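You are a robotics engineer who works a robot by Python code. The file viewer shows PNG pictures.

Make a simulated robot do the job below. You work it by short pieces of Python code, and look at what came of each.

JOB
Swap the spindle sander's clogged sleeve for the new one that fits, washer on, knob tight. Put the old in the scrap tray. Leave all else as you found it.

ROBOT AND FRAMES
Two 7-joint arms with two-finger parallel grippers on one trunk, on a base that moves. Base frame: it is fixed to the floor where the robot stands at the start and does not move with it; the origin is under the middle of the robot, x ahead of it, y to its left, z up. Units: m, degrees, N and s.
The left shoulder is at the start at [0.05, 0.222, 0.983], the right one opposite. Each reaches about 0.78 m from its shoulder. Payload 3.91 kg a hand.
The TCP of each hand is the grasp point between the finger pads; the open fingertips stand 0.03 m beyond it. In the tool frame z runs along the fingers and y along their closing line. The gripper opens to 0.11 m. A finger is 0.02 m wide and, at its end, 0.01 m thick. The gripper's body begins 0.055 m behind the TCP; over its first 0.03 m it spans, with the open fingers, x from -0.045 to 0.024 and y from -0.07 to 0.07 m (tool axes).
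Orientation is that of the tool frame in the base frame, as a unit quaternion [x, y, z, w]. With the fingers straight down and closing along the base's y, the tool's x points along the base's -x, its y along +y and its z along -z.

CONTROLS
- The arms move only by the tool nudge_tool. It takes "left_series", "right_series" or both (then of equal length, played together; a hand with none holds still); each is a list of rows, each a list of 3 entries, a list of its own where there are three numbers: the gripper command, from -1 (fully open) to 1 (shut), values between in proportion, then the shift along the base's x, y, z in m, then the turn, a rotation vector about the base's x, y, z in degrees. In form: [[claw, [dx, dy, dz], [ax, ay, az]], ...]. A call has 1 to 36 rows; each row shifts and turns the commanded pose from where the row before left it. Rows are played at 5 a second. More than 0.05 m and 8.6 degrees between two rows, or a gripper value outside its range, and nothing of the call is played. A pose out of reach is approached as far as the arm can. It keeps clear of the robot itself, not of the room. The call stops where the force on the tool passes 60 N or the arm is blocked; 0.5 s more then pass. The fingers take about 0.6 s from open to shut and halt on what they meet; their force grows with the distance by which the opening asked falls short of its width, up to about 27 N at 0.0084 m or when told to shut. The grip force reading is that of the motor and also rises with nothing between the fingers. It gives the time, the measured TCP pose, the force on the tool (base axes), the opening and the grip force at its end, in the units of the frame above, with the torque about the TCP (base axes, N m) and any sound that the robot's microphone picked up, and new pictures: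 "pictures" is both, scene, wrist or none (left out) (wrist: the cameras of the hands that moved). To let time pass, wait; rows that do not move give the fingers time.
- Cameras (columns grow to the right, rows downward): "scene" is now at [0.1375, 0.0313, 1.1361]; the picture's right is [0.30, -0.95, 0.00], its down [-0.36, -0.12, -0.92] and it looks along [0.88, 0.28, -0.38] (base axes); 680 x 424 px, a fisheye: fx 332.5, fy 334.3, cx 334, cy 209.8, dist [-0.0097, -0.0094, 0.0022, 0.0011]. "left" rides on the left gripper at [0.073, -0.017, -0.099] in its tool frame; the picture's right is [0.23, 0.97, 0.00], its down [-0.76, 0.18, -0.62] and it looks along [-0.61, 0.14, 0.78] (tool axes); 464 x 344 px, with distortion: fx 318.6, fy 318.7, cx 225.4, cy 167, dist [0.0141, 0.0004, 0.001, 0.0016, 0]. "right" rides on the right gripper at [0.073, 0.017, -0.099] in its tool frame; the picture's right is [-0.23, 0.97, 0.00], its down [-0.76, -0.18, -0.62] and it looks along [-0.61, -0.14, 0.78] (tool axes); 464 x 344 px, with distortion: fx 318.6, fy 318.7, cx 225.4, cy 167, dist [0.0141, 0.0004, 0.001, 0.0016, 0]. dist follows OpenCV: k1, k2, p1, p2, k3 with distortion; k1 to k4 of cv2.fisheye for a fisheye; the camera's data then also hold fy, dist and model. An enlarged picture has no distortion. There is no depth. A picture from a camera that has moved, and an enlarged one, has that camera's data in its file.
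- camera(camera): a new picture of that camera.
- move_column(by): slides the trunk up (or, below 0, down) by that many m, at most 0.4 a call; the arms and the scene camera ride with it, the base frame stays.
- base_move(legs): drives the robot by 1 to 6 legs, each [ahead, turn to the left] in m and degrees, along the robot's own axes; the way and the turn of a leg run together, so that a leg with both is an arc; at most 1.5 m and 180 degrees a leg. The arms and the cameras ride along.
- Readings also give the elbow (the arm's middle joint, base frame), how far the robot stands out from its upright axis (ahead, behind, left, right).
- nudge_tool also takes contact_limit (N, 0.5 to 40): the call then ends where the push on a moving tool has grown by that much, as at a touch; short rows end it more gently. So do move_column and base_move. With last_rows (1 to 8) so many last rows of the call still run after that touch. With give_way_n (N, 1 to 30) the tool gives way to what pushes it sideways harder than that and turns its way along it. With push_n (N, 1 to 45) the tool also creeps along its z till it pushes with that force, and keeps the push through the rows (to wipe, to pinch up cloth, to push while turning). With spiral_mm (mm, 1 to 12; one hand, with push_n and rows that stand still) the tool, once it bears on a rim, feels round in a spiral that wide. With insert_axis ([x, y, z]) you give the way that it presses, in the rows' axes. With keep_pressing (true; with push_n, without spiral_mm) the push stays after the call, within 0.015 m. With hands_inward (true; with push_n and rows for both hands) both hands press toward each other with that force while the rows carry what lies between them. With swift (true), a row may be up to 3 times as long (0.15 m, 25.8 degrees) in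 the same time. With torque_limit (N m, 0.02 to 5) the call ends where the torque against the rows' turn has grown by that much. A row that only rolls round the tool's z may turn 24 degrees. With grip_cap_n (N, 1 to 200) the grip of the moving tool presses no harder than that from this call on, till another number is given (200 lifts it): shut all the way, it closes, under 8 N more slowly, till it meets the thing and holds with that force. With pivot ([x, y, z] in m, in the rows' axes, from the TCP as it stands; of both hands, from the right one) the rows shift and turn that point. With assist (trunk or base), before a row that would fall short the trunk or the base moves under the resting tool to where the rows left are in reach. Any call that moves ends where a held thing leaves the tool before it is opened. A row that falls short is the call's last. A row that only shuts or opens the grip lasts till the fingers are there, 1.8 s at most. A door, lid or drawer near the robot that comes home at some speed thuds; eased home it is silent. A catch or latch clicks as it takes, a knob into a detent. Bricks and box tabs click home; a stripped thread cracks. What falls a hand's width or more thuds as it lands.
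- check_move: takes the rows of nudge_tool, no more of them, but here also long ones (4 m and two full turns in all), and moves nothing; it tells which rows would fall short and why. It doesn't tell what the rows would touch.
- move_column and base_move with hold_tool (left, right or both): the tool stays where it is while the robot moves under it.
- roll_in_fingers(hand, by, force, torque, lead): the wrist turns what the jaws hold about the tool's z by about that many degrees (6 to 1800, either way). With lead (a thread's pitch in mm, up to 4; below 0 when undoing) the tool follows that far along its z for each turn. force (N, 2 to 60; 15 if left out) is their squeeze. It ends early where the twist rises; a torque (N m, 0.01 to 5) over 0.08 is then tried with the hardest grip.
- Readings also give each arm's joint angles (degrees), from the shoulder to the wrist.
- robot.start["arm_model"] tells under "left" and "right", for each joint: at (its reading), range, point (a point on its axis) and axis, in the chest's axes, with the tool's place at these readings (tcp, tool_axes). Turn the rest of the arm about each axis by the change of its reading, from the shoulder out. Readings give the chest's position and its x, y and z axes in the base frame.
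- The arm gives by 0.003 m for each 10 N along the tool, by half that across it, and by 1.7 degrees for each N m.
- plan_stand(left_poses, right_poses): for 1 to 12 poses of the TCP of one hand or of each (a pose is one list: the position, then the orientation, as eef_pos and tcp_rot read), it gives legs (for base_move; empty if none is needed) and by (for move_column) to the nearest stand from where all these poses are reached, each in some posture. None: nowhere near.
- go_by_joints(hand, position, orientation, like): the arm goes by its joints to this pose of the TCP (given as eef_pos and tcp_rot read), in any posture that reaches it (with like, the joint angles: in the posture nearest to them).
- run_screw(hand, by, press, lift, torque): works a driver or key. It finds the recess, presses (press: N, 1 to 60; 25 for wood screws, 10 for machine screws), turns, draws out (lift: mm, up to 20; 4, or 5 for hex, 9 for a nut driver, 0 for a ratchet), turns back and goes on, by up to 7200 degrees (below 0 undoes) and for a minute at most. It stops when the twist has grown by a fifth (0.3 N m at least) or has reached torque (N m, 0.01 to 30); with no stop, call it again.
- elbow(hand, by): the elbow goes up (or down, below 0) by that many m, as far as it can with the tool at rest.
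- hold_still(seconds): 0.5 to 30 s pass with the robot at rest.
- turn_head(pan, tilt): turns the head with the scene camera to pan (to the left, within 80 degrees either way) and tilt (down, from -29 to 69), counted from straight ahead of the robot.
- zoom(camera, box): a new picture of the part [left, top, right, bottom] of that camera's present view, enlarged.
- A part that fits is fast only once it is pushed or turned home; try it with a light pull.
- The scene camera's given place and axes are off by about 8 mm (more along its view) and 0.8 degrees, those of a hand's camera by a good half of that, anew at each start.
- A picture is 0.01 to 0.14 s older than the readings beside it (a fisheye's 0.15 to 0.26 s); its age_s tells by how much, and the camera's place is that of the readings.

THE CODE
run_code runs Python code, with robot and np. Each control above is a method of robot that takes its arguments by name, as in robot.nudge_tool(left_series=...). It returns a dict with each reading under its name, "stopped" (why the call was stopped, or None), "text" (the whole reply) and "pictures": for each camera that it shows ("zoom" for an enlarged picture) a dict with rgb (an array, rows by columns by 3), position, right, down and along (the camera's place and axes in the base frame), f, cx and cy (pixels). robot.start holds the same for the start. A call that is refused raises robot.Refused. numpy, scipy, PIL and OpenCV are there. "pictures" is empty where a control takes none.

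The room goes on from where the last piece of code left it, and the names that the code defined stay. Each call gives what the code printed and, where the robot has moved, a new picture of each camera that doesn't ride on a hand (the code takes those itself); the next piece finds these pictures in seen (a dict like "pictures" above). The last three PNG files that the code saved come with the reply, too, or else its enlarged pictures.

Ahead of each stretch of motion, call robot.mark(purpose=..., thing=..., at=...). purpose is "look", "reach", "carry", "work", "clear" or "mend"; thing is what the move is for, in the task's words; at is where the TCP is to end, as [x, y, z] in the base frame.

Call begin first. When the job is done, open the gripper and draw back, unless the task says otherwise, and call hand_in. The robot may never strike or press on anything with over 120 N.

Request:
begin()

```text
The code runs in /workdir/runs/start0.
time_s: 0.0
left_eef_pos: [0.3709, 0.3505, 1.0812]
left_tcp_rot: [0.0, 1.0, 0.0, 0.001]
left_contact_force: [0.5, 0.6, -1.0]
left_ft_torque: [0.0, 0.0, 0.0]
left_grip_width: 0.11
left_grasp_force: 0.0
left_joint angles: [-11.6, 132.3, 33.6, 87.7, 132.2, -105.0, 20.8]
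left_elbow: [0.1083, 0.4326, 1.1828]
right_eef_pos: [0.4043, -0.0027, 1.1165]
right_tcp_rot: [0.0, 1.0, 0.0, 0.0]
right_contact_force: [0.4, 0.1, -0.4]
right_ft_torque: [0.02, 0.01, -0.01]
right_grip_width: 0.1099
right_grasp_force: 0.1
right_joint angles: [129.5, 4.5, -84.6, 59.8, -57.5, 115.2, -115.3]
right_elbow: [0.2793, -0.2262, 1.1758]
trunk travel left (down, up): [-0.225, 0.257]
robot x, y, heading: [-0.0026, -0.001, 0.1]
stands out: [0.449, 0.293, 0.507, 0.293]
chest position: [0.0001, 0.0004, 0.9823]
chest axes: [[1.0, 0.0, 0.0], [0.0, 1.0, 0.0], [0.0, 0.0, 1.0]]
head pan, tilt: [17.8, 22.5]
at 0 s; pictures: scene
```

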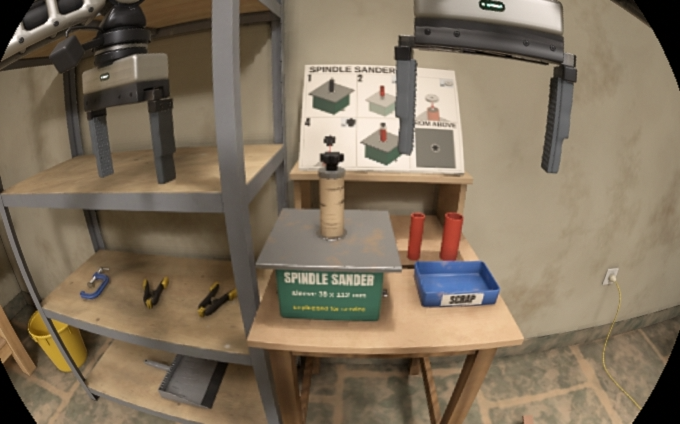

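```python
from PIL import Image
import json
print({k:v for k,v in robot.start.items() if k not in('pictures','text','arm_model')})
print(robot.start['arm_model'])
p=robot.start['pictures']['scene']
print({k:v for k,v in p.items() if k!='rgb'})
Z={}
for n,b in dict(poster=[295,55,475,180],sander=[250,120,420,330],sl=[390,195,510,315]).items():
    r=robot.zoom(camera='scene',box=b)
    Z[n]=r['pictures']['zoom']
    print(n,{k:v for k,v in Z[n].items() if k!='rgb'},Z[n]['rgb'].shape)
    Image.fromarray(Z[n]['rgb']).save(n+'.png')
```

```text
{'stopped': None, 'time_s': 0.0, 'left_eef_pos': [0.3709, 0.3505, 1.0812], 'left_tcp_rot': [0.0, 1.0, 0.0, 0.001], 'left_contact_force': [0.5, 0.6, -1.0], 'left_ft_torque': [0.0, 0.0, 0.0], 'left_grip_width': 0.11, 'left_grasp_force': 0.0, 'left_joint angles': [-11.6, 132.3, 33.6, 87.7, 132.2, -105.0, 20.8], 'left_elbow': [0.1083, 0.4326, 1.1828], 'right_eef_pos': [0.4043, -0.0027, 1.1165], 'right_tcp_rot': [0.0, 1.0, 0.0, 0.0], 'right_contact_force': [0.4, 0.1, -0.4], 'right_ft_torque': [0.02, 0.01, -0.01], 'right_grip_width': 0.1099, 'right_grasp_force': 0.1, 'right_joint angles': [129.5, 4.5, -84.6, 59.8, -57.5, 115.2, -115.3], 'right_elbow': [0.2793, -0.2262, 1.1758], 'trunk travel left (down, up)': [-0.225, 0.257], 'robot x, y, heading': [-0.0026, -0.001, 0.1], 'stands out': [0.449, 0.293, 0.507, 0.293], 'chest position': [0.0001, 0.0004, 0.9823], 'chest axes': [[1.0, 0.0, 0.0], [0.0, 1.0, 0.0], [0.0, 0.0, 1.0]], 'head pan, tilt': [17.8, 22.5]}
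{'left': {'at': [-11.62, 132.25, 33.62, 87.73, 132.23, -104.98, 20.78], 'range': [[-66.0, 170.0], [-23.0, 147.0], [-147.0, 147.0], [2.0, 144.0], [-164.0, 164.0], [-115.0, 115.0], [-172.0, 172.0]], 'point': [[0.05, 0.1578, 0.0], [0.05, 0.2222, 0.0], [0.0621, 0.2883, 0.0588], [0.1083, 0.4351, 0.2007], [0.1935, 0.4186, 0.2376], [0.3703, 0.3515, 0.2884], [0.3703, 0.3514, 0.2334]], 'axis': [[0.0, -1.0, 0.0], [0.9795, 0.0, -0.2014], [-0.1354, -0.7402, -0.6586], [0.4181, 0.5599, -0.7153], [-0.9029, 0.3427, -0.2596], [-0.3549, -0.9349, 0.0004], [-0.0009, 0.0007, 1.0]], 'slides': [False, False, False, False, False, False, False], 'tcp': [0.3705, 0.3513, 0.0984], 'tool_axes': [[-1.0, 0.0002, -0.0009], [0.0002, 1.0, -0.0007], [0.0009, -0.0007, -1.0]]}, 'right': {'at': [129.52, 4.48, -84.55, 59.78, -57.49, 115.16, -115.28], 'range': [[-66.0, 170.0], [-23.0, 147.0], [-147.0, 147.0], [2.0, 144.0], [-164.0, 164.0], [-115.0, 115.0], [-172.0, 172.0]], 'point': [[0.05, -0.1578, 0.0], [0.05, -0.2222, 0.0], [0.1187, -0.2292, 0.0566], [0.2789, -0.2257, 0.1913], [0.3278, -0.1616, 0.2402], [0.4035, -0.0014, 0.3235], [0.4035, -0.0013, 0.2685]], 'axis': [[0.0, -1.0, 0.0], [0.6364, 0.0, -0.7714], [0.769, -0.0782, 0.6344], [-0.6392, -0.0946, 0.7632], [0.3867, 0.8182, 0.4254], [-0.9041, 0.4274, -0.0001], [0.0001, 0.0001, -1.0]], 'slides': [False, False, False, False, False, False, False], 'tcp': [0.4036, -0.0013, 0.1335], 'tool_axes': [[-1.0, 0.0003, -0.0001], [0.0003, 1.0, 0.0001], [0.0001, 0.0001, -1.0]]}}
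{'position': array([0.1375, 0.0313, 1.1361]), 'right': array([ 0.3049, -0.9524,  0.    ]), 'down': array([-0.3644, -0.1167, -0.9239]), 'along': array([ 0.8799,  0.2817, -0.3826]), 'f': 332.5, 'cx': 334.0, 'cy': 209.8, 'fy': 334.3, 'dist': array([-0.0097, -0.0094,  0.0022,  0.0011]), 'model': 'fisheye', 'age_s': 0.229}
poster {'position': array([0.1375, 0.0313, 1.1361]), 'right': array([ 0.3049, -0.9524,  0.    ]), 'down': array([-0.3644, -0.1167, -0.9239]), 'along': array([ 0.8799,  0.2817, -0.3826]), 'f': 1095.0, 'cx': 139.3, 'cy': 684.0, 'age_s': 0.229} (680, 680, 3)
sander {'position': array([0.1375, 0.0313, 1.1361]), 'right': array([ 0.3049, -0.9524,  0.    ]), 'down': array([-0.3644, -0.1167, -0.9239]), 'along': array([ 0.8799,  0.2817, -0.3826]), 'f': 1017.4, 'cx': 336.2, 'cy': 287.2, 'age_s': 0.229} (680, 680, 3)
sl {'position': array([0.1375, 0.0313, 1.1361]), 'right': array([ 0.3049, -0.9524,  0.    ]), 'down': array([-0.3644, -0.1167, -0.9239]), 'along': array([ 0.8799,  0.2817, -0.3826]), 'f': 1538.9, 'cx': -262.1, 'cy': 97.5, 'age_s': 0.229} (680, 680, 3)
at 0 s; pictures: poster.png, sander.png, sl.png
```

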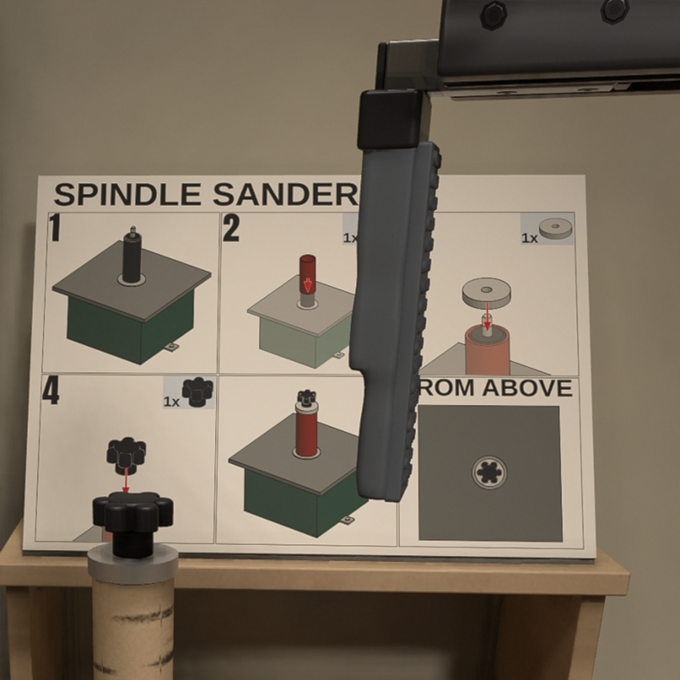

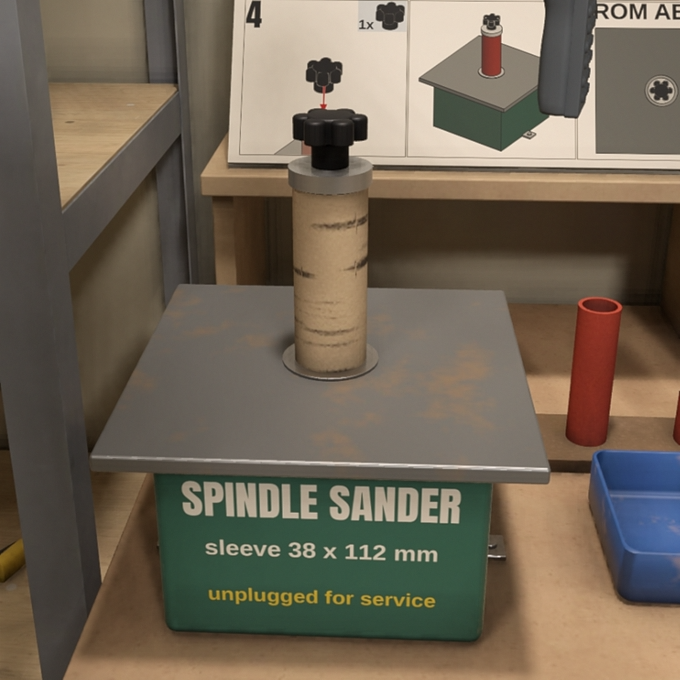

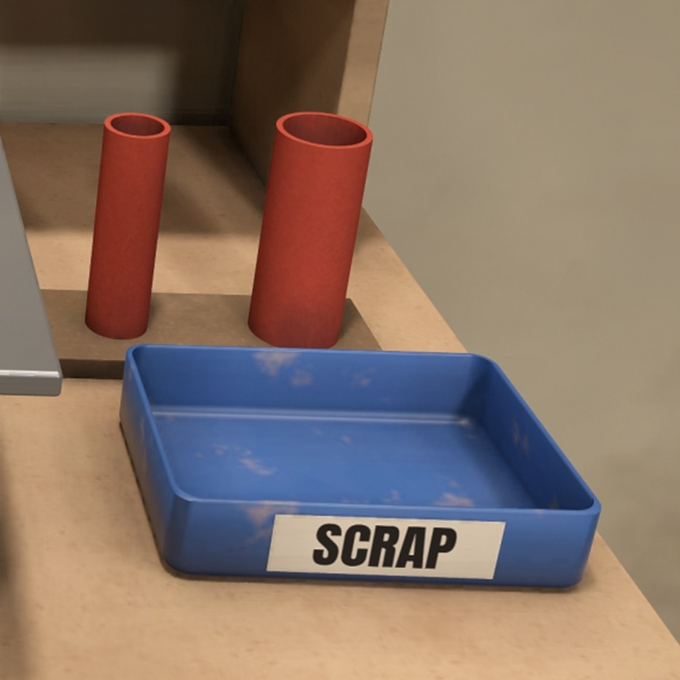

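```python
L0=robot.camera(camera='left')['pictures']['left']
R0=robot.camera(camera='right')['pictures']['right']
for n,p in (('L0',L0),('R0',R0)):
    print({k:v for k,v in p.items() if k!='rgb'})
    Image.fromarray(p['rgb']).resize((928,688),Image.LANCZOS).save(n+'.png')
S0=robot.start['pictures']['scene']
Image.fromarray(S0['rgb']).resize((1360,848),Image.LANCZOS).save('S0.png')
```

```text
{'position': array([0.2965, 0.3348, 1.1809]), 'right': array([-0.2264,  0.9741, -0.0017]), 'down': array([0.7607, 0.1779, 0.6241]), 'along': array([ 0.6083,  0.14  , -0.7812]), 'f': 318.6, 'cx': 225.4, 'cy': 167.0, 'fy': 318.7, 'dist': array([0.0141, 0.0004, 0.001 , 0.0016, 0.    ]), 'model': 'radial', 'age_s': 0.027}
{'position': array([0.3307, 0.0154, 1.2149]), 'right': array([ 2.284e-01,  9.736e-01, -7.000e-04]), 'down': array([ 0.7616, -0.1783,  0.6231]), 'along': array([ 0.6066, -0.1428, -0.7822]), 'f': 318.6, 'cx': 225.4, 'cy': 167.0, 'fy': 318.7, 'dist': array([0.0141, 0.0004, 0.001 , 0.0016, 0.    ]), 'model': 'radial', 'age_s': 0.055}
at 0 s; pictures: L0.png, R0.png, S0.png
```

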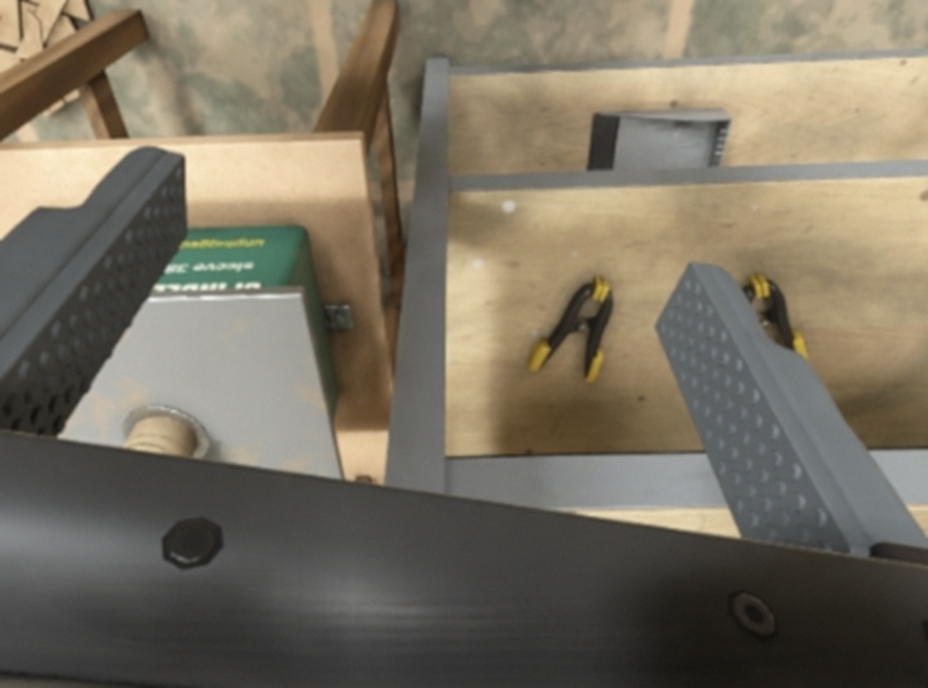

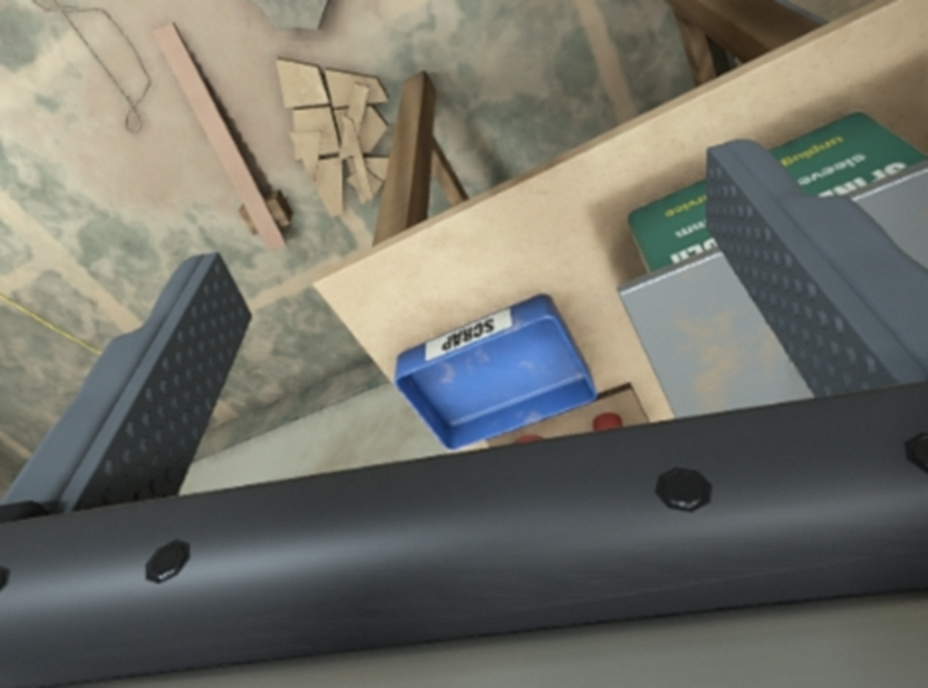

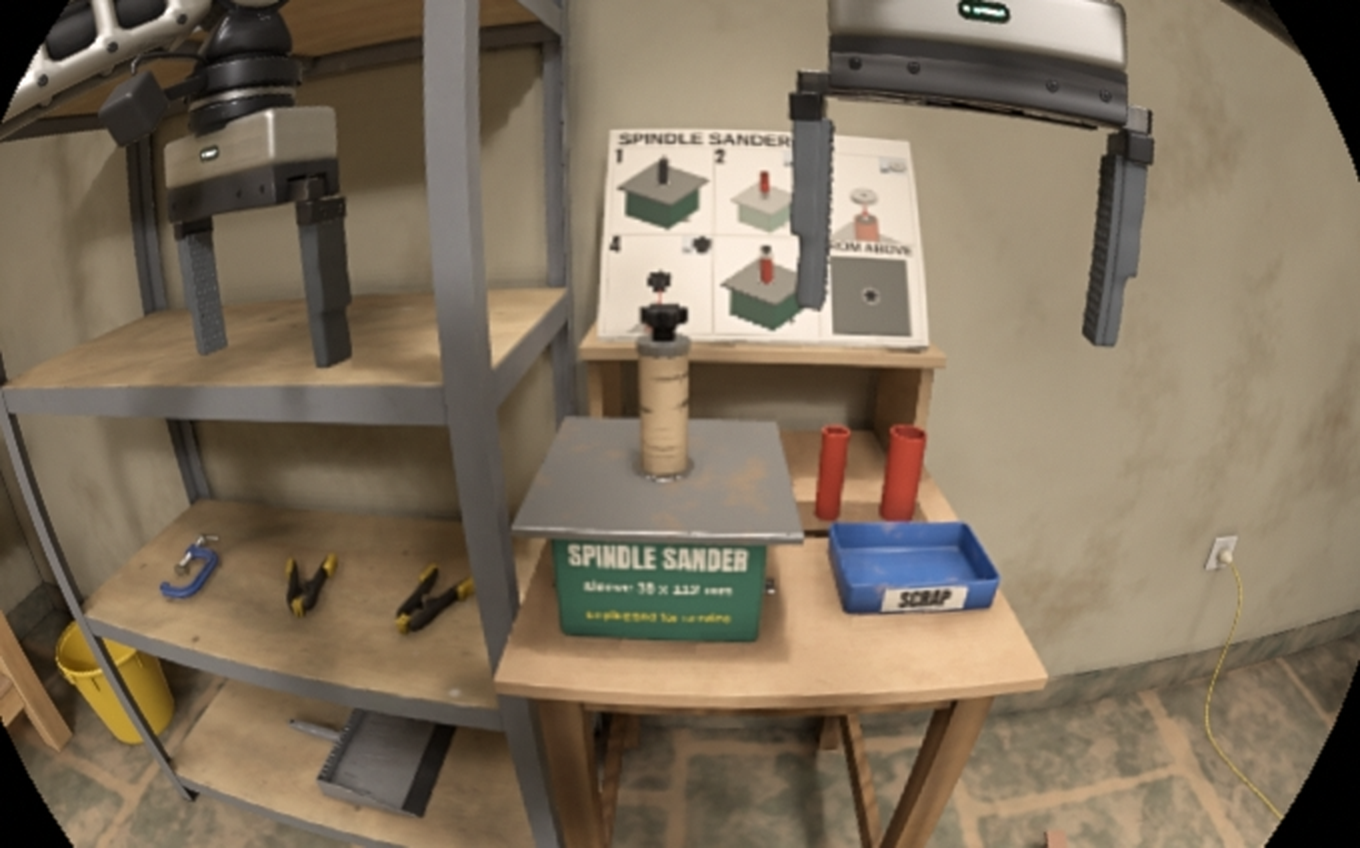

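```python
import cv2
from scipy.spatial.transform import Rotation as Rot
def Kof(p): return np.array([[p['f'],0,p['cx']],[0,p.get('fy',p['f']),p['cy']],[0,0,1.]])
def Rof(p): return np.array([p['right'],p['down'],p['along']],float)
def ray(p,u,v):
    pt=np.array([[[u,v]]],float)
    m=p.get('model')
    if m=='fisheye': x=cv2.fisheye.undistortPoints(pt,Kof(p),np.array(p['dist'],float))[0,0]
    elif m=='radial': x=cv2.undistortPoints(pt,Kof(p),np.array(p['dist'],float))[0,0]
    else: x=np.array([(u-p['cx'])/p['f'],(v-p['cy'])/p.get('fy',p['f'])])
    d=Rof(p).T@np.array([x[0],x[1],1.]); return np.array(p['position'],float),d/np.linalg.norm(d)
def proj(p,P):
    P=np.atleast_2d(np.array(P,float)); c=(P-np.array(p['position']))@Rof(p).T
    m=p.get('model')
    if m=='fisheye': o=cv2.fisheye.projectPoints(c[None],np.zeros(3),np.zeros(3),Kof(p),np.array(p['dist'],float))[0][0]
    elif m=='radial': o=cv2.projectPoints(c,np.zeros(3),np.zeros(3),Kof(p),np.array(p['dist'],float))[0][:,0]
    else: o=np.c_[c[:,0]/c[:,2]*p['f']+p['cx'],c[:,1]/c[:,2]*p.get('fy',p['f'])+p['cy']]
    return o
def tri(*rays):
    A=np.zeros((3,3));b=np.zeros(3)
    for o,d in rays:
        M=np.eye(3)-np.outer(d,d);A+=M;b+=M@o
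    P=np.linalg.solve(A,b)
    return P.round(4),[round(float(np.linalg.norm(np.cross(P-o,d))),4) for o,d in rays]
def onz(p,u,v,z):
    o,d=ray(p,u,v); return (o+d*(z-o[2])/d[2]).round(4)
def zm(cam,box,name):
    r=robot.zoom(camera=cam,box=box); z=r['pictures']['zoom']; Z[name]=z
    Image.fromarray(z['rgb']).save(name+'.png'); print(name,z['rgb'].shape,z['f'],z['cx'],z['cy']); return z
zm('right',[150,110,350,240],'Rz')
zm('left',[50,50,210,250],'Lz')
zm('scene',[240,200,540,370],'bench')
```

```text
Rz (348, 464, 3) 740.7 175.4 155.5
Lz (348, 464, 3) 555.0 397.8 203.5
bench (680, 680, 3) 609.0 193.3 162.1
at 0 s; pictures: Rz.png, Lz.png, bench.png
```

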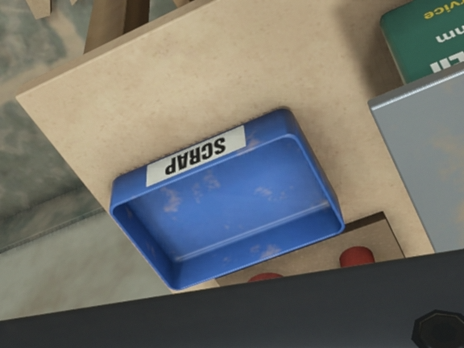

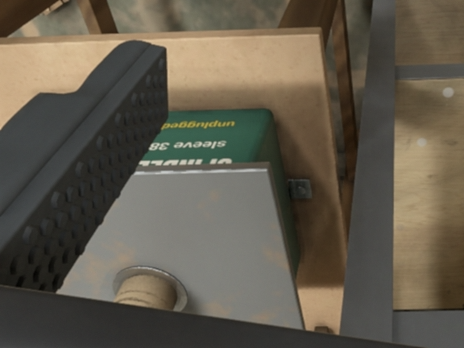

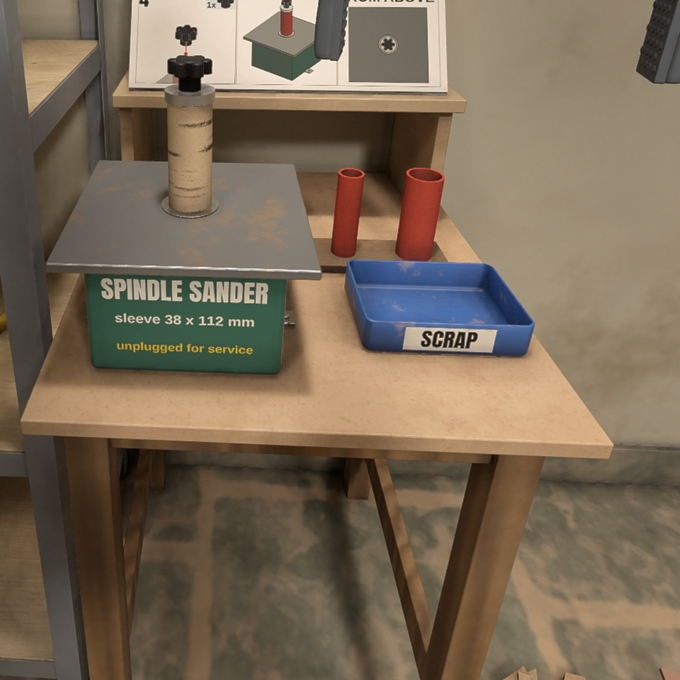

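```python
B=Z['bench'];Rz=Z['Rz'];Lz=Z['Lz'];SA=Z['sander'];SL=Z['sl']
print('bench FR',tri(ray(B,612,445),ray(Rz,16,97)))
print('bench FL',tri(ray(B,21,421),ray(Lz,320,34)))
print('table FL top',tri(ray(SA,91,456),ray(Lz,268,168)))
print('table FR top',tri(ray(SA,550,471),ray(Rz,369,106)))
print('spindle foot',tri(ray(SA,330,358),ray(Lz,149,291)))
print('tray FR top',tri(ray(SL,598,505),ray(Rz,111,207)))
print('tray BL top',tri(ray(SL,129,348),ray(Rz,343,229)))
print('tray BR top',tri(ray(SL,487,355),ray(Rz,174,290)))
print('tray FL top',tri(ray(SL,180,497),ray(Rz,297,136)))
zm('scene',[305,140,361,250],'spin')
zm('scene',[312,143,352,183],'knob')
zm('scene',[400,205,470,268],'sl2')
```

```text
bench FR (array([ 0.6463, -0.2022,  0.687 ]), [0.0027, 0.0027])
bench FL (array([0.4952, 0.3105, 0.7038]), [0.0015, 0.0015])
table FL top (array([0.5421, 0.2958, 0.8481]), [0.0025, 0.0025])
table FR top (array([0.6083, 0.0674, 0.8423]), [0.0038, 0.0038])
spindle foot (array([0.688 , 0.209 , 0.8529]), [0.0051, 0.0051])
tray FR top (array([ 0.7444, -0.1438,  0.7368]), [0.0039, 0.0039])
tray BL top (array([0.8244, 0.0514, 0.7293]), [0.0043, 0.0043])
tray BR top (array([ 0.8719, -0.1175,  0.7283]), [0.0041, 0.0041])
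tray FL top (array([0.7085, 0.0227, 0.73  ]), [0.006, 0.006])
spin (680, 680, 3) 2037.5 346.2 433.1
knob (680, 680, 3) 2536.7 355.2 699.1
sl2 (680, 680, 3) 2536.7 -472.2 121.7
at 0 s; pictures: spin.png, knob.png, sl2.png
```

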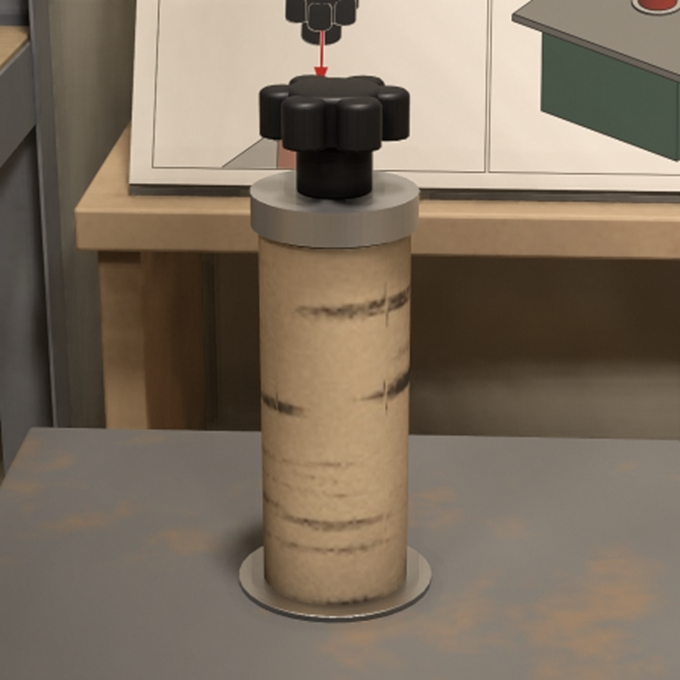

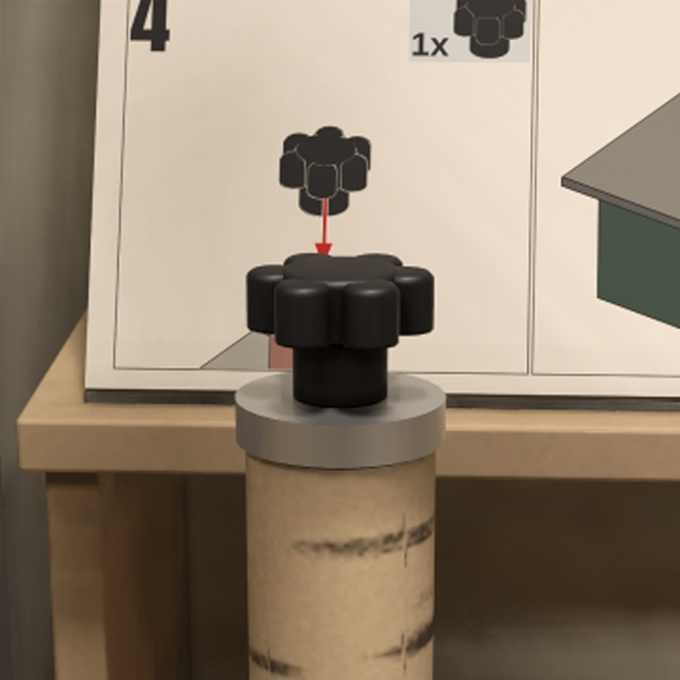

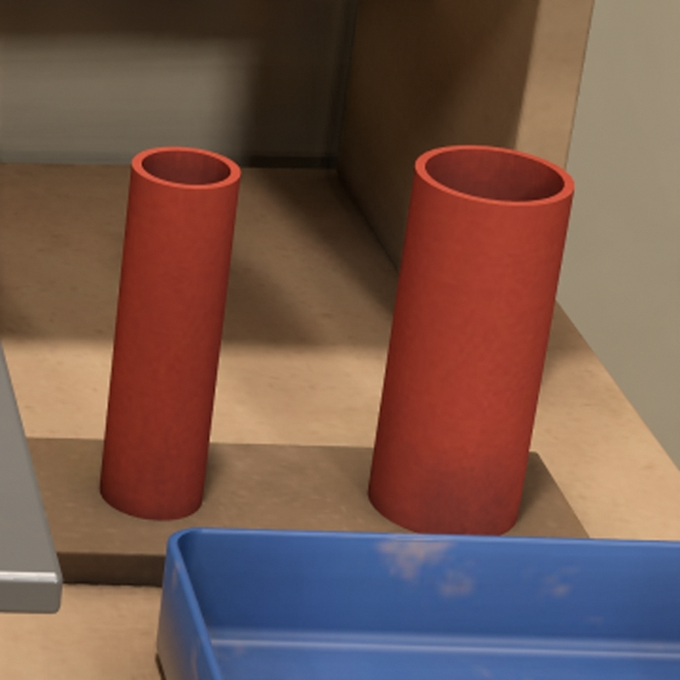

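```python
th=np.radians(16.5);U=np.array([np.cos(th),np.sin(th),0]);V=np.array([-np.sin(th),np.cos(th),0])
uv=lambda P:np.array([P@U,P@V,P[2]]).round(4)
S2=Z['sl2'];SP=Z['spin']
def dia(p,a,b,C):
    o,d1=ray(p,*a);_,d2=ray(p,*b); return 2*np.linalg.norm(C-o)*np.sin(np.arccos(d1@d2)/2)
def zat(p,u,v,xy):
    o,d=ray(p,u,v); t=(np.array(xy[:2])-o[:2])@d[:2]/(d[:2]@d[:2]); return (o+t*d).round(4)
for zb in (0.70,0.707,0.715):
    a=onz(S2,152,492,zb);b=onz(S2,445,500,zb)
    ta=zat(S2,186,168,a);tb=zat(S2,495,175,b)
    print(zb,'thin',a,ta,dia(S2,(131,165),(241,172),ta),'thick',b,uv(b),tb,dia(S2,(415,167),(575,185),tb))
for zt in (0.845,0.853):
    c=onz(SP,335,577,zt);print('foot',c,uv(c))
    for n,(u_,v_),l,r in (('sleeve top',(335,226),258,412),('washer top',(335,189),250,419),('knob under',(335,132),260,410),('knob top',(335,89),260,410)):
        t=zat(SP,u_,v_,c);print(' ',n,t,dia(SP,(l,v_),(r,v_),t))
print('post',[uv(onz(L0,223.5,96,z)) for z in (0.6,0.65)], [uv(onz(S0,221,353,z)) for z in (0.6,0.65)])
print(tri(ray(L0,223.5,94),ray(S0,250,355)))
print('riser FR',[uv(onz(B,466,101,z)) for z in (0.88,0.92,0.96)],'riser foot',uv(onz(B,440,205,0.695)))
q=(Rot.from_euler('z',16.5,degrees=True)*Rot.from_quat([0,1,0,0])).as_quat().tolist()
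print(robot.plan_stand(right_poses=[[0.69,0.21,1.0]+q,[0.69,0.21,1.12]+q,[0.77,-0.03,0.8]+q,[0.9,-0.06,0.8]+q,[0.9,-0.06,0.88]+q])['text'])
for d in ([-0.19,0.02,-0.16],[-0.19,0.0,0.0],[-0.2,0.05,-0.25]):
    print(d,robot.check_move(left_series=[[-1,d,[0,0,0]]])['text'])
```

```text
0.7 thin [0.8974 0.0568 0.7   ] [0.8974 0.0572 0.8174] 0.033547500615105315 thick [ 0.9217 -0.0358  0.7   ] [ 0.8736 -0.2961  0.7   ] [ 0.9217 -0.0353  0.8172] 0.047038683508433286
0.707 thin [0.8852 0.0564 0.707 ] [0.8852 0.0568 0.8225] 0.03300918617050278 thick [ 0.9091 -0.0347  0.707 ] [ 0.8618 -0.2915  0.707 ] [ 0.9091 -0.0342  0.8223] 0.04628326413171706
0.715 thin [0.8713 0.056  0.715 ] [0.8713 0.0563 0.8283] 0.03239597175402766 thick [ 0.8948 -0.0335  0.715 ] [ 0.8484 -0.2863  0.715 ] [ 0.8948 -0.033   0.8281] 0.045425885724168454
foot [0.6916 0.2124 0.845 ] [0.7234 0.0072 0.845 ]
  sleeve top [0.6917 0.2122 0.9613] 0.04573310603615566
  washer top [0.6917 0.2122 0.9726] 0.04982174567108362
  knob under [0.6917 0.2122 0.9898] 0.04374500398187166
  knob top [0.6917 0.2121 1.0025] 0.04338557979485869
foot [0.6764 0.2075 0.853 ] [0.7075 0.0068 0.853 ]
  sleeve top [0.6765 0.2073 0.9661] 0.04448003757961639
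  washer top [0.6765 0.2072 0.9771] 0.0484539940518927
  knob under [0.6765 0.2072 0.9938] 0.04254459308375268
  knob top [0.6765 0.2072 1.0062] 0.04219635687945584
post [array([0.6628, 0.215 , 0.6   ]), array([0.6384, 0.2169, 0.65  ])] [array([0.6164, 0.2484, 0.6   ]), array([0.572 , 0.2243, 0.65  ])]
(array([0.6107, 0.403 , 0.5114]), [0.0013, 0.0013])
riser FR [array([ 0.9992, -0.3859,  0.88  ]), array([ 0.8651, -0.3271,  0.92  ]), array([ 0.731 , -0.2682,  0.96  ])] riser foot [ 1.033  -0.3888  0.695 ]
legs: [[0.0, 18.4], [0.2372, 0.0], [0.0, 41.6]]
by: 0.0
[-0.19, 0.02, -0.16] every row is in reach
[-0.19, 0.0, 0.0] every row is in reach
[-0.2, 0.05, -0.25] every row is in reach
at 0 s; pictures: scene
```

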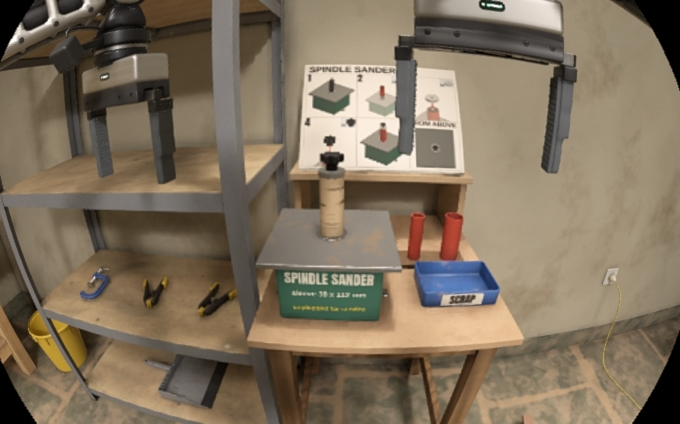

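```python
print('clamp',uv(tri(ray(L0,300,141),ray(S0,201.5,312))[0]))
ST=dict(robot.start)
def upd(r,show=True):
    global ST
    ST.update({k:v for k,v in r.items() if k not in('pictures',)})
    if show: print(r['text'])
    return r
def pos(h): return np.array(ST[h+'_eef_pos'],float)
def rot(h): return Rot.from_quat(ST[h+'_tcp_rot'])
def down(yaw): return Rot.from_euler('z',yaw,degrees=True)*Rot.from_quat([0,1,0,0])
def curve(pts,rad=0.04):
    pts=[np.array(p,float) for p in pts]; out=[pts[0]]
    for i in range(1,len(pts)-1):
        a,b,c=pts[i-1],pts[i],pts[i+1]
        rr=rad[i-1] if hasattr(rad,'__len__') else rad
        la,lc=np.linalg.norm(b-a),np.linalg.norm(c-b)
        r1=min(rr,la*(0.5 if i>1 else 1));r2=min(rr,lc*(0.5 if i<len(pts)-2 else 1))
        p0=b+(a-b)/la*r1;p2=b+(c-b)/lc*r2
        for t in np.linspace(0,1,15): out.append((1-t)**2*p0+2*t*(1-t)*b+t*t*p2)
    out.append(pts[-1]); out=np.array(out)
    s=np.r_[0,np.cumsum(np.linalg.norm(np.diff(out,axis=0),axis=1)+1e-9)]
    return out,s
def prof(n,ramp=2.5):
    t=np.arange(n)+0.5; w=np.minimum(1,np.minimum(t/ramp,(n-t)/ramp)); return np.r_[0,np.cumsum(w)]/w.sum()
def path(h,pts,R1=None,g=-1,g0=None,step=0.04,n=None,rad=0.04,rwin=(0,1),gwin=(0,1),p0=None,R0=None):
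    p0=pos(h) if p0 is None else p0; R0=rot(h) if R0 is None else R0
    c,s=curve([p0]+list(pts),rad)
    rv=np.zeros(3) if R1 is None else np.degrees((R1*R0.inv()).as_rotvec())
    def mk(n):
        f=prof(n); P=np.array([np.interp(f*s[-1],s,c[:,k]) for k in range(3)]).T
        fr=np.clip((f-rwin[0])/(rwin[1]-rwin[0]),0,1); fg=np.clip((f-gwin[0])/(gwin[1]-gwin[0]),0,1)
        return [[float(g if g0 is None else g0+(g-g0)*fg[i+1]),(P[i+1]-P[i]).round(6).tolist(),(rv*(fr[i+1]-fr[i])).round(4).tolist()] for i in range(n)]
    if n is None:
        n=1
        while True:
            rows=mk(n)
            if max(np.linalg.norm(r[1]) for r in rows)<=step and max(np.linalg.norm(r[2]) for r in rows)<=8.0: return rows
            n+=1
    return mk(n)
def both(a,b):
    n=max(len(path('left',**a)),len(path('right',**b)))
    return path('left',n=n,**a),path('right',n=n,**b)
gw=lambda w: 1-2*w/0.11
l,r=both(dict(pts=[[0.44,0.07,1.02]],R1=down(-28.8),g=gw(0.075),g0=-1),dict(pts=[[0.39,-0.25,1.03]],R1=down(15),g=gw(0.08),g0=-1))
print(len(l),robot.check_move(left_series=l,right_series=r)['text'])
robot.mark(purpose='reach',thing='knob',at=[0.44,0.07,1.02])
upd(robot.nudge_tool(left_series=l,right_series=r))
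robot.mark(purpose='reach',thing='knob',at=[0.44,0.07,1.12])
upd(robot.move_column(by=0.10))
```

```text
clamp [0.8315 0.3921 0.5261]
10 left hand would fall short: row 7, 8, 9, 10 (row 7: joint 2 at its end (1 is at the shoulder); short by 0.01 m and 1.0 degrees; the last pose is in reach with the trunk moved by -0.1 m; with assist the robot looks for a place from which the rows are in reach)
time_s: 2.2
left_eef_pos: [0.422, 0.1501, 1.0391]
left_tcp_rot: [0.181, 0.983, -0.001, 0.001]
left_contact_force: [-0.2, 0.6, 0.6]
left_ft_torque: [0.02, -0.01, -0.02]
left_grip_width: 0.0829
left_grasp_force: 0.0
left_joint angles: [-57.8, 146.5, 91.8, 87.3, 117.2, -109.7, 38.2]
left_elbow: [0.2691, 0.3691, 1.124]
left hand out of reach, approached as far as the arm can: row 7 (row 7: joint 2 at its end (1 is at the shoulder); short by 0.009 m and 1.0 degrees)
right_eef_pos: [0.3932, -0.1888, 1.0483]
right_tcp_rot: [-0.1, 0.995, 0.001, 0.0]
right_contact_force: [0.0, 0.3, 0.4]
right_ft_torque: [0.0, 0.01, 0.02]
right_grip_width: 0.0871
right_grasp_force: 0.0
right_joint angles: [134.9, 41.1, -101.6, 94.0, -54.9, 105.8, -137.1]
right_elbow: [0.2215, -0.4037, 1.1476]
left joints allow a turn about the tool's z of: [210.0, -130.0]
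right joints allow a turn about the tool's z of: [330.0, -40.0]
trunk travel left (down, up): [-0.225, 0.257]
robot x, y, heading: [-0.0026, -0.001, 0.1]
stands out: [0.469, 0.293, 0.433, 0.471]
chest position: [-0.0006, 0.0008, 0.9837]
chest axes: [[1.0, 0.0001, 0.0002], [-0.0001, 1.0, 0.0], [-0.0002, 0.0, 1.0]]
head pan, tilt: [17.8, 22.5]
time_s: 4.0
left_eef_pos: [0.4205, 0.1486, 1.1397]
left_tcp_rot: [0.183, 0.983, -0.002, 0.001]
left_contact_force: [-1.0, -1.1, 0.1]
left_ft_torque: [-0.03, 0.01, 0.01]
left_grip_width: 0.0829
left_grasp_force: 0.0
left_joint angles: [-58.1, 146.6, 92.4, 87.3, 117.0, -110.1, 38.4]
left_elbow: [0.2674, 0.3715, 1.2214]
right_eef_pos: [0.3934, -0.1901, 1.1473]
right_tcp_rot: [-0.099, 0.995, 0.0, -0.001]
right_contact_force: [0.0, 0.7, 0.2]
right_ft_torque: [0.0, -0.03, -0.04]
right_grip_width: 0.0871
right_grasp_force: 0.0
right_joint angles: [134.9, 41.0, -101.6, 93.8, -54.9, 105.9, -137.0]
right_elbow: [0.2245, -0.4033, 1.2474]
trunk travel left (down, up): [-0.325, 0.157]
robot x, y, heading: [-0.0026, -0.001, 0.1]
stands out: [0.469, 0.293, 0.433, 0.47]
chest position: [-0.0, -0.0003, 1.0833]
chest axes: [[1.0, 0.0, -0.0001], [0.0, 1.0, 0.0], [0.0001, 0.0, 1.0]]
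head pan, tilt: [17.8, 22.5]
at 4 s; pictures: scene
```

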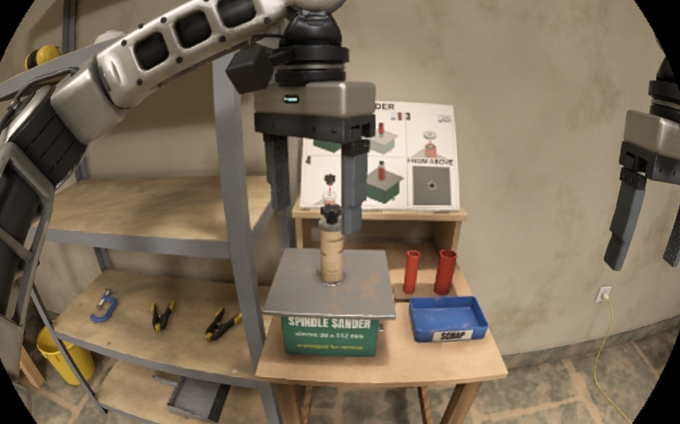

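```python
S1=seen['scene']
from scipy.optimize import least_squares
AM=robot.start['arm_model']
def fk(h,q,full=False):
    m=AM[h];R=np.eye(3);t=np.zeros(3);pts=[]
    for i in range(7):
        p=np.array(m['point'][i]);a=np.array(m['axis'][i]);a=a/np.linalg.norm(a)
        pts.append(R@p+t)
        Ri=cv2.Rodrigues(a*np.radians(q[i]-m['at'][i]))[0]
        t=t+R@(p-Ri@p);R=R@Ri
    P=R@np.array(m['tcp'])+t;Rt=R@np.array(m['tool_axes']).T
    return (P,Rt,np.array(pts)) if full else (P,Rt)
for h in('left','right'):
    P,Rt=fk(h,ST[h+'_joint angles']);print(P+ST['chest position'],pos(h))
def ik(h,P,R,q0,marg=3):
    rg=np.array(AM[h]['range']);lo=rg[:,0]+marg;hi=rg[:,1]-marg;q0=np.clip(q0,lo+.01,hi-.01);Rm=R.as_matrix()
    def f(q):
        p,r=fk(h,q);return np.r_[(p-P)*1000,cv2.Rodrigues(r@Rm.T)[0].ravel()*300,(q-q0)*0.003]
    s=least_squares(f,q0,bounds=(lo,hi),max_nfev=60);return s.x.round(0),round(float(np.linalg.norm(s.fun[:6])),1)
qL=np.array(ST['left_joint angles']);qR=np.array(ST['right_joint angles'])
def rel(Puvz,ub,vb,hd,cz):
    a=np.radians(hd);d=np.array([Puvz[0]-ub,Puvz[1]-vb]);return np.array([d[0]*np.cos(a)+d[1]*np.sin(a),-d[0]*np.sin(a)+d[1]*np.cos(a),Puvz[2]-cz])
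for ub,vb,hd,cz in [(0.25,-0.036,0,1.083),(0.26,-0.12,0,1.083),(0.26,-0.15,0,1.083),(0.26,-0.15,0,1.15),(0.26,-0.1,-5,1.083),(0.26,-0.2,10,1.083)]:
    print(ub,vb,hd,cz)
    print('  L',[ik('left',rel((0.715,0.007,z),ub,vb,hd,cz),down(-29),qL) for z in (1.01,1.07)])
    print('  R',[ik('right',rel(p,ub,vb,hd,cz),down(20),qR)[1] for p in ((0.715,0.007,1.12),(0.715,0.007,0.96),(0.85,-0.287,0.81),(0.85,-0.287,0.9))])
print(ik('left',rel((0.715,0.007,1.01),0.25,-0.036,0,1.083),down(-29),np.array([122,33,-88,87,117,-110,38])))
```

```text
[0.42137406 0.14775791 1.13941072] [0.4205 0.1486 1.1397]
[ 0.39393099 -0.1898437   1.14835572] [ 0.3934 -0.1901  1.1473]
0.25 -0.036 0 1.083
  L [(array([-63., 144.,  78., 103., 111., -81.,  36.]), 83.3), (array([-63., 144.,  86.,  99., 113., -89.,  35.]), 87.9)]
  R [0.0, 0.0, 26.8, 25.0]
0.26 -0.12 0 1.083
  L [(array([-63., 144.,  76.,  97., 112., -88.,  30.]), 18.5), (array([-63., 144.,  86.,  93., 112., -98.,  29.]), 24.3)]
  R [8.1, 0.0, 0.0, 0.0]
0.26 -0.15 0 1.083
  L [(array([-61., 144.,  73.,  95., 113., -89.,  26.]), 0.0), (array([ -63.,  144.,   85.,   90.,  112., -101.,   26.]), 4.4)]
  R [28.2, 3.6, 0.0, 0.0]
0.26 -0.15 0 1.15
  L [(array([-63., 144.,  63.,  99., 110., -77.,  27.]), 3.0), (array([-61., 144.,  71.,  95., 113., -87.,  26.]), 0.0)]
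  R [14.2, 1.4, 3.8, 0.0]
0.26 -0.1 -5 1.083
  L [(array([-63., 144.,  76.,  97., 112., -90.,  29.]), 0.0), (array([ -63.,  144.,   86.,   93.,  113., -100.,   29.]), 6.0)]
  R [15.9, 0.0, 5.2, 1.4]
0.26 -0.2 10 1.083
  L [(array([-63., 144.,  75.,  94., 111., -86.,  26.]), 34.7), (array([-63., 144.,  84.,  90., 112., -96.,  26.]), 40.3)]
  R [21.3, 0.0, 0.0, 0.0]
(array([110.,  18., -96.,  82., 108., -93.,  35.]), 0.0)
at 4 s; pictures: none, as the robot has not moved
```

```python
Pt=np.array([0.45,0.06,1.13])
for q0 in ([122,33,-88,87,117,-110,38],[100,20,-80,82,108,-93,35],[80,10,-70,82,108,-93,35]):
    q1,e=ik('left',Pt-np.array(ST['chest position']),down(-29),np.array(q0));print(q1,e)
q1,e=ik('left',Pt-np.array(ST['chest position']),down(-29),np.array([122,33,-88,87,117,-110,38]))
for t in np.linspace(0,1,9):
    P,Rt,pts=fk('left',qL+(q1-qL)*t,True);print(round(t,2),(P+ST['chest position']).round(3),Rt[:,2].round(2),(pts[3]+ST['chest position']).round(3))
for yaw in (-30,-15,0,15,30,45):
    print(yaw,[ik('right',rel(p,0.25,-0.045,0,1.083),down(yaw),qR) for p in ((0.715,0.007,1.12),(0.635,-0.075,0.88),(0.85,-0.287,0.81))])
```

```text
[ 120.   17.  -89.   74.  116. -107.   32.] 0.0
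[ 123.   17.  -94.   74.  119. -104.   30.] 0.0
[ 119.   17.  -87.   74.  114. -108.   32.] 0.0
0.0 [0.421 0.148 1.139] [ 0. -0. -1.] [0.27  0.369 1.221]
0.12 [0.416 0.3   1.188] [ 0.13  0.03 -0.99] [0.177 0.436 1.247]
0.25 [0.371 0.429 1.185] [ 0.2  -0.1  -0.98] [0.095 0.487 1.212]
0.38 [0.344 0.493 1.124] [ 0.25 -0.34 -0.91] [0.061 0.516 1.135]
0.5 [0.371 0.472 1.052] [ 0.21 -0.59 -0.78] [0.089 0.517 1.058]
0.62 [0.429 0.379 1.026] [ 0.06 -0.73 -0.68] [0.165 0.49  1.021]
0.75 [0.468 0.25  1.052] [-0.14 -0.67 -0.73] [0.251 0.439 1.046]
0.88 [0.466 0.131 1.094] [-0.19 -0.41 -0.89] [0.306 0.37  1.126]
1.0 [0.448 0.06  1.13 ] [-0.01  0.   -1.  ] [0.301 0.29  1.229]
-30 [(array([ 126.,   -6., -104.,   51.,  -51.,   99.,  -95.]), 0.0), (array([ 110.,   17., -115.,  105.,  -75.,   67.,  -69.]), 0.0), (array([  87.,   23., -105.,   45.,  -80.,   77., -129.]), 0.0)]
-15 [(array([ 119.,   -5.,  -91.,   51.,  -65.,  105., -106.]), 0.0), (array([ 110.,   17., -114.,  105.,  -76.,   68.,  -84.]), 0.0), (array([  87.,   23., -105.,   45.,  -81.,   77., -144.]), 0.0)]
0 [(array([ 118.,   -5.,  -89.,   51.,  -67.,  106., -121.]), 0.0), (array([ 109.,   17., -114.,  105.,  -76.,   69.,  -99.]), 0.0), (array([  87.,   24., -104.,   45.,  -81.,   77., -159.]), 0.0)]
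15 [(array([ 118.,   -5.,  -88.,   51.,  -67.,  106., -135.]), 0.0), (array([ 109.,   17., -114.,  105.,  -76.,   69., -113.]), 0.0), (array([  84.,   27.,  -96.,   51.,  -90.,   79., -169.]), 11.6)]
30 [(array([ 117.,   -5.,  -86.,   51.,  -70.,  108., -150.]), 0.0), (array([ 109.,   17., -114.,  105.,  -76.,   68., -129.]), 0.0), (array([  89.,   31., -105.,   66.,  -90.,   73., -169.]), 50.7)]
45 [(array([ 113.,   -6.,  -78.,   51.,  -78.,  112., -164.]), 0.0), (array([ 108.,   18., -112.,  105.,  -77.,   70., -143.]), 0.0), (array([  97.,   32., -119.,   78.,  -90.,   64., -169.]), 90.8)]
at 4 s; pictures: none, as the robot has not moved
```

```python
robot.mark(purpose='reach',thing='knob',at=Pt.tolist())
try:
    upd(robot.go_by_joints(hand='left',position=Pt.tolist(),orientation=down(-29).as_quat().tolist(),like=[120,17,-89,74,116,-107,32]))
except robot.Refused as e: print('refused',e)
```

```text
refused it found no way there; nothing moved
at 4 s; pictures: scene
```

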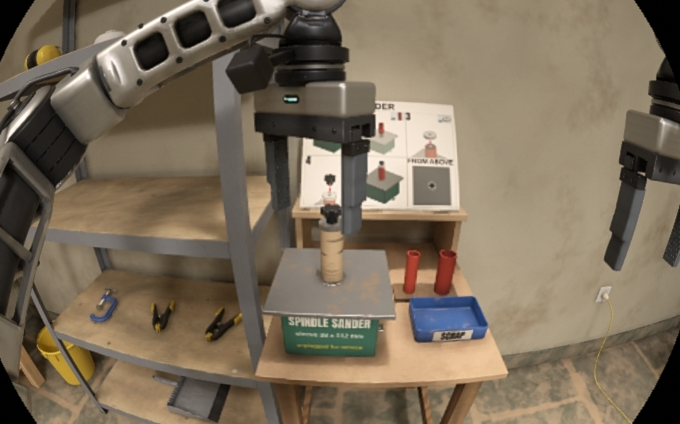

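```python
C=np.array(ST['chest position']);P0=pos('left');res=[]
for x in (0.28,0.33):
  for y in (0.30,0.36,0.42):
    for z in (1.0,1.06,1.12):
        Pt=np.array([x,y,z]);q1,e=ik('left',Pt-C,down(-15),np.array([110,60,-85,110,117,-95,38]))
        tr=np.array([fk('left',qL+(q1-qL)*t)[0]+C for t in np.linspace(0,1,15)])
        d=Pt-P0;s=np.clip((tr-P0)@d/(d@d),0,1);dev=np.linalg.norm(tr-P0-s[:,None]*d,axis=1).max()
        print(Pt,q1,e,'dev',round(dev,3),'sink',round(min(z,P0[2])-tr[:,2].min(),3))
```

```text
[0.28 0.3  1.  ] [ 127.   82. -103.  134.  111. -103.   39.] 0.0 dev 0.203 sink 0.001
[0.28 0.3  1.06] [ 150.   76. -116.  128.  121. -107.   38.] 0.0 dev 0.177 sink 0.003
[0.28 0.3  1.12] [ 162.   69. -122.  119.  129. -111.   35.] 0.0 dev 0.155 sink 0.027
[0.28 0.36 1.  ] [ 106.   91.  -81.  129.  106. -109.   25.] 0.0 dev 0.18 sink -0.001
[0.28 0.36 1.06] [ 167.   82. -135.  122.  115. -112.   26.] 8.4 dev 0.166 sink 0.015
[0.28 0.36 1.12] [ 167.   73. -131.  114.  122. -112.   25.] 26.0 dev 0.123 sink 0.041
[0.28 0.42 1.  ] [  98.   98.  -74.  121.  102. -110.   11.] 0.0 dev 0.174 sink -0.002
[0.28 0.42 1.06] [  39.  101.  -11.  116.  111. -112.   10.] 0.0 dev 0.095 sink 0.003
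[0.28 0.42 1.12] [ 167.   74. -137.  105.  115. -112.   13.] 56.9 dev 0.108 sink 0.06
[0.33 0.3  1.  ] [ 119.   75.  -99.  124.  107. -102.   35.] 0.0 dev 0.208 sink -0.0
[0.33 0.3  1.06] [ 140.   70. -112.  118.  116. -104.   33.] 0.0 dev 0.185 sink 0.011
[0.33 0.3  1.12] [ 150.   64. -116.  110.  124. -109.   31.] 0.0 dev 0.17 sink 0.039
[0.33 0.36 1.  ] [ 123.   83. -103.  119.  104. -105.   23.] 0.0 dev 0.196 sink 0.001
[0.33 0.36 1.06] [ 148.   77. -121.  114.  112. -109.   22.] 0.0 dev 0.165 sink 0.019
[0.33 0.36 1.12] [ 163.   68. -131.  106.  120. -111.   19.] 0.0 dev 0.141 sink 0.046
[0.33 0.42 1.  ] [ 118.   88.  -97.  112.   99. -109.   10.] 0.0 dev 0.19 sink -0.002
[0.33 0.42 1.06] [ 164.   81. -138.  107.  107. -112.   10.] 0.0 dev 0.161 sink 0.029
[0.33 0.42 1.12] [ 167.   70. -139.   98.  115. -112.    7.] 13.3 dev 0.115 sink 0.061
at 4 s; pictures: none, as the robot has not moved
```

```python
Pt=np.array([0.33,0.30,1.09])
robot.mark(purpose='mend',thing='left arm posture for reaching the knob',at=Pt.tolist())
try:
    upd(robot.go_by_joints(hand='left',position=Pt.tolist(),orientation=down(-20).as_quat().tolist(),like=[145,67,-114,114,120,-106,36]))
except robot.Refused as e: print('refused',e)
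```

```text
time_s: 11.0
left_eef_pos: [0.3301, 0.2998, 1.0892]
left_tcp_rot: [0.175, 0.985, -0.002, 0.001]
left_contact_force: [0.5, 0.6, -0.4]
left_ft_torque: [-0.02, 0.03, 0.01]
left_grip_width: 0.0829
left_grasp_force: 0.1
left_joint angles: [140.0, 68.0, -107.5, 114.3, 119.2, -108.6, 28.2]
left_elbow: [0.1366, 0.4877, 1.1757]
right_eef_pos: [0.3934, -0.1897, 1.1501]
right_tcp_rot: [-0.099, 0.995, 0.0, 0.0]
right_contact_force: [0.0, -0.1, 0.4]
right_ft_torque: [-0.03, -0.02, -0.01]
right_grip_width: 0.0871
right_grasp_force: 0.2
right_joint angles: [135.4, 40.8, -102.0, 93.6, -54.7, 105.9, -137.3]
right_elbow: [0.2204, -0.4024, 1.2509]
trunk travel left (down, up): [-0.325, 0.157]
robot x, y, heading: [-0.0026, -0.001, 0.1]
stands out: [0.441, 0.293, 0.558, 0.47]
chest position: [-0.0001, -0.0003, 1.0829]
chest axes: [[1.0, 0.0, 0.0], [0.0, 1.0, 0.0], [0.0, 0.0, 1.0]]
head pan, tilt: [17.8, 22.5]
at 11 s; pictures: scene
```

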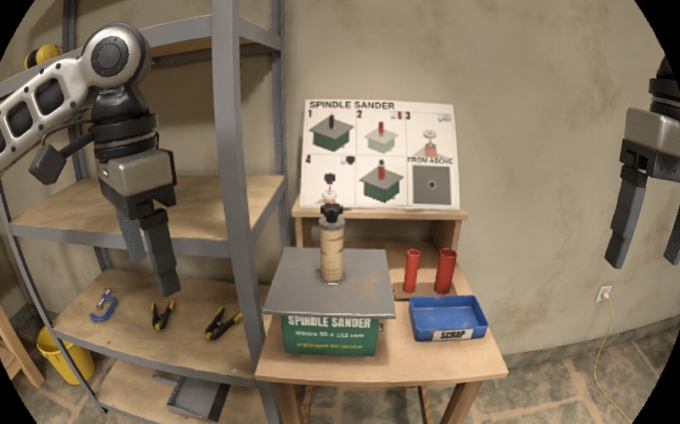

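```python
S1=seen['scene']
zm('scene',[295,90,470,215],'poster1')
zm('scene',[305,195,361,295],'spin1')
zm('scene',[250,190,520,400],'bench1')
```

```text
poster1 (680, 680, 3) 1172.6 144.4 564.9
spin1 (680, 680, 3) 2225.2 346.8 98.2
bench1 (680, 680, 3) 664.9 194.7 115.2
at 11 s; pictures: poster1.png, spin1.png, bench1.png
```

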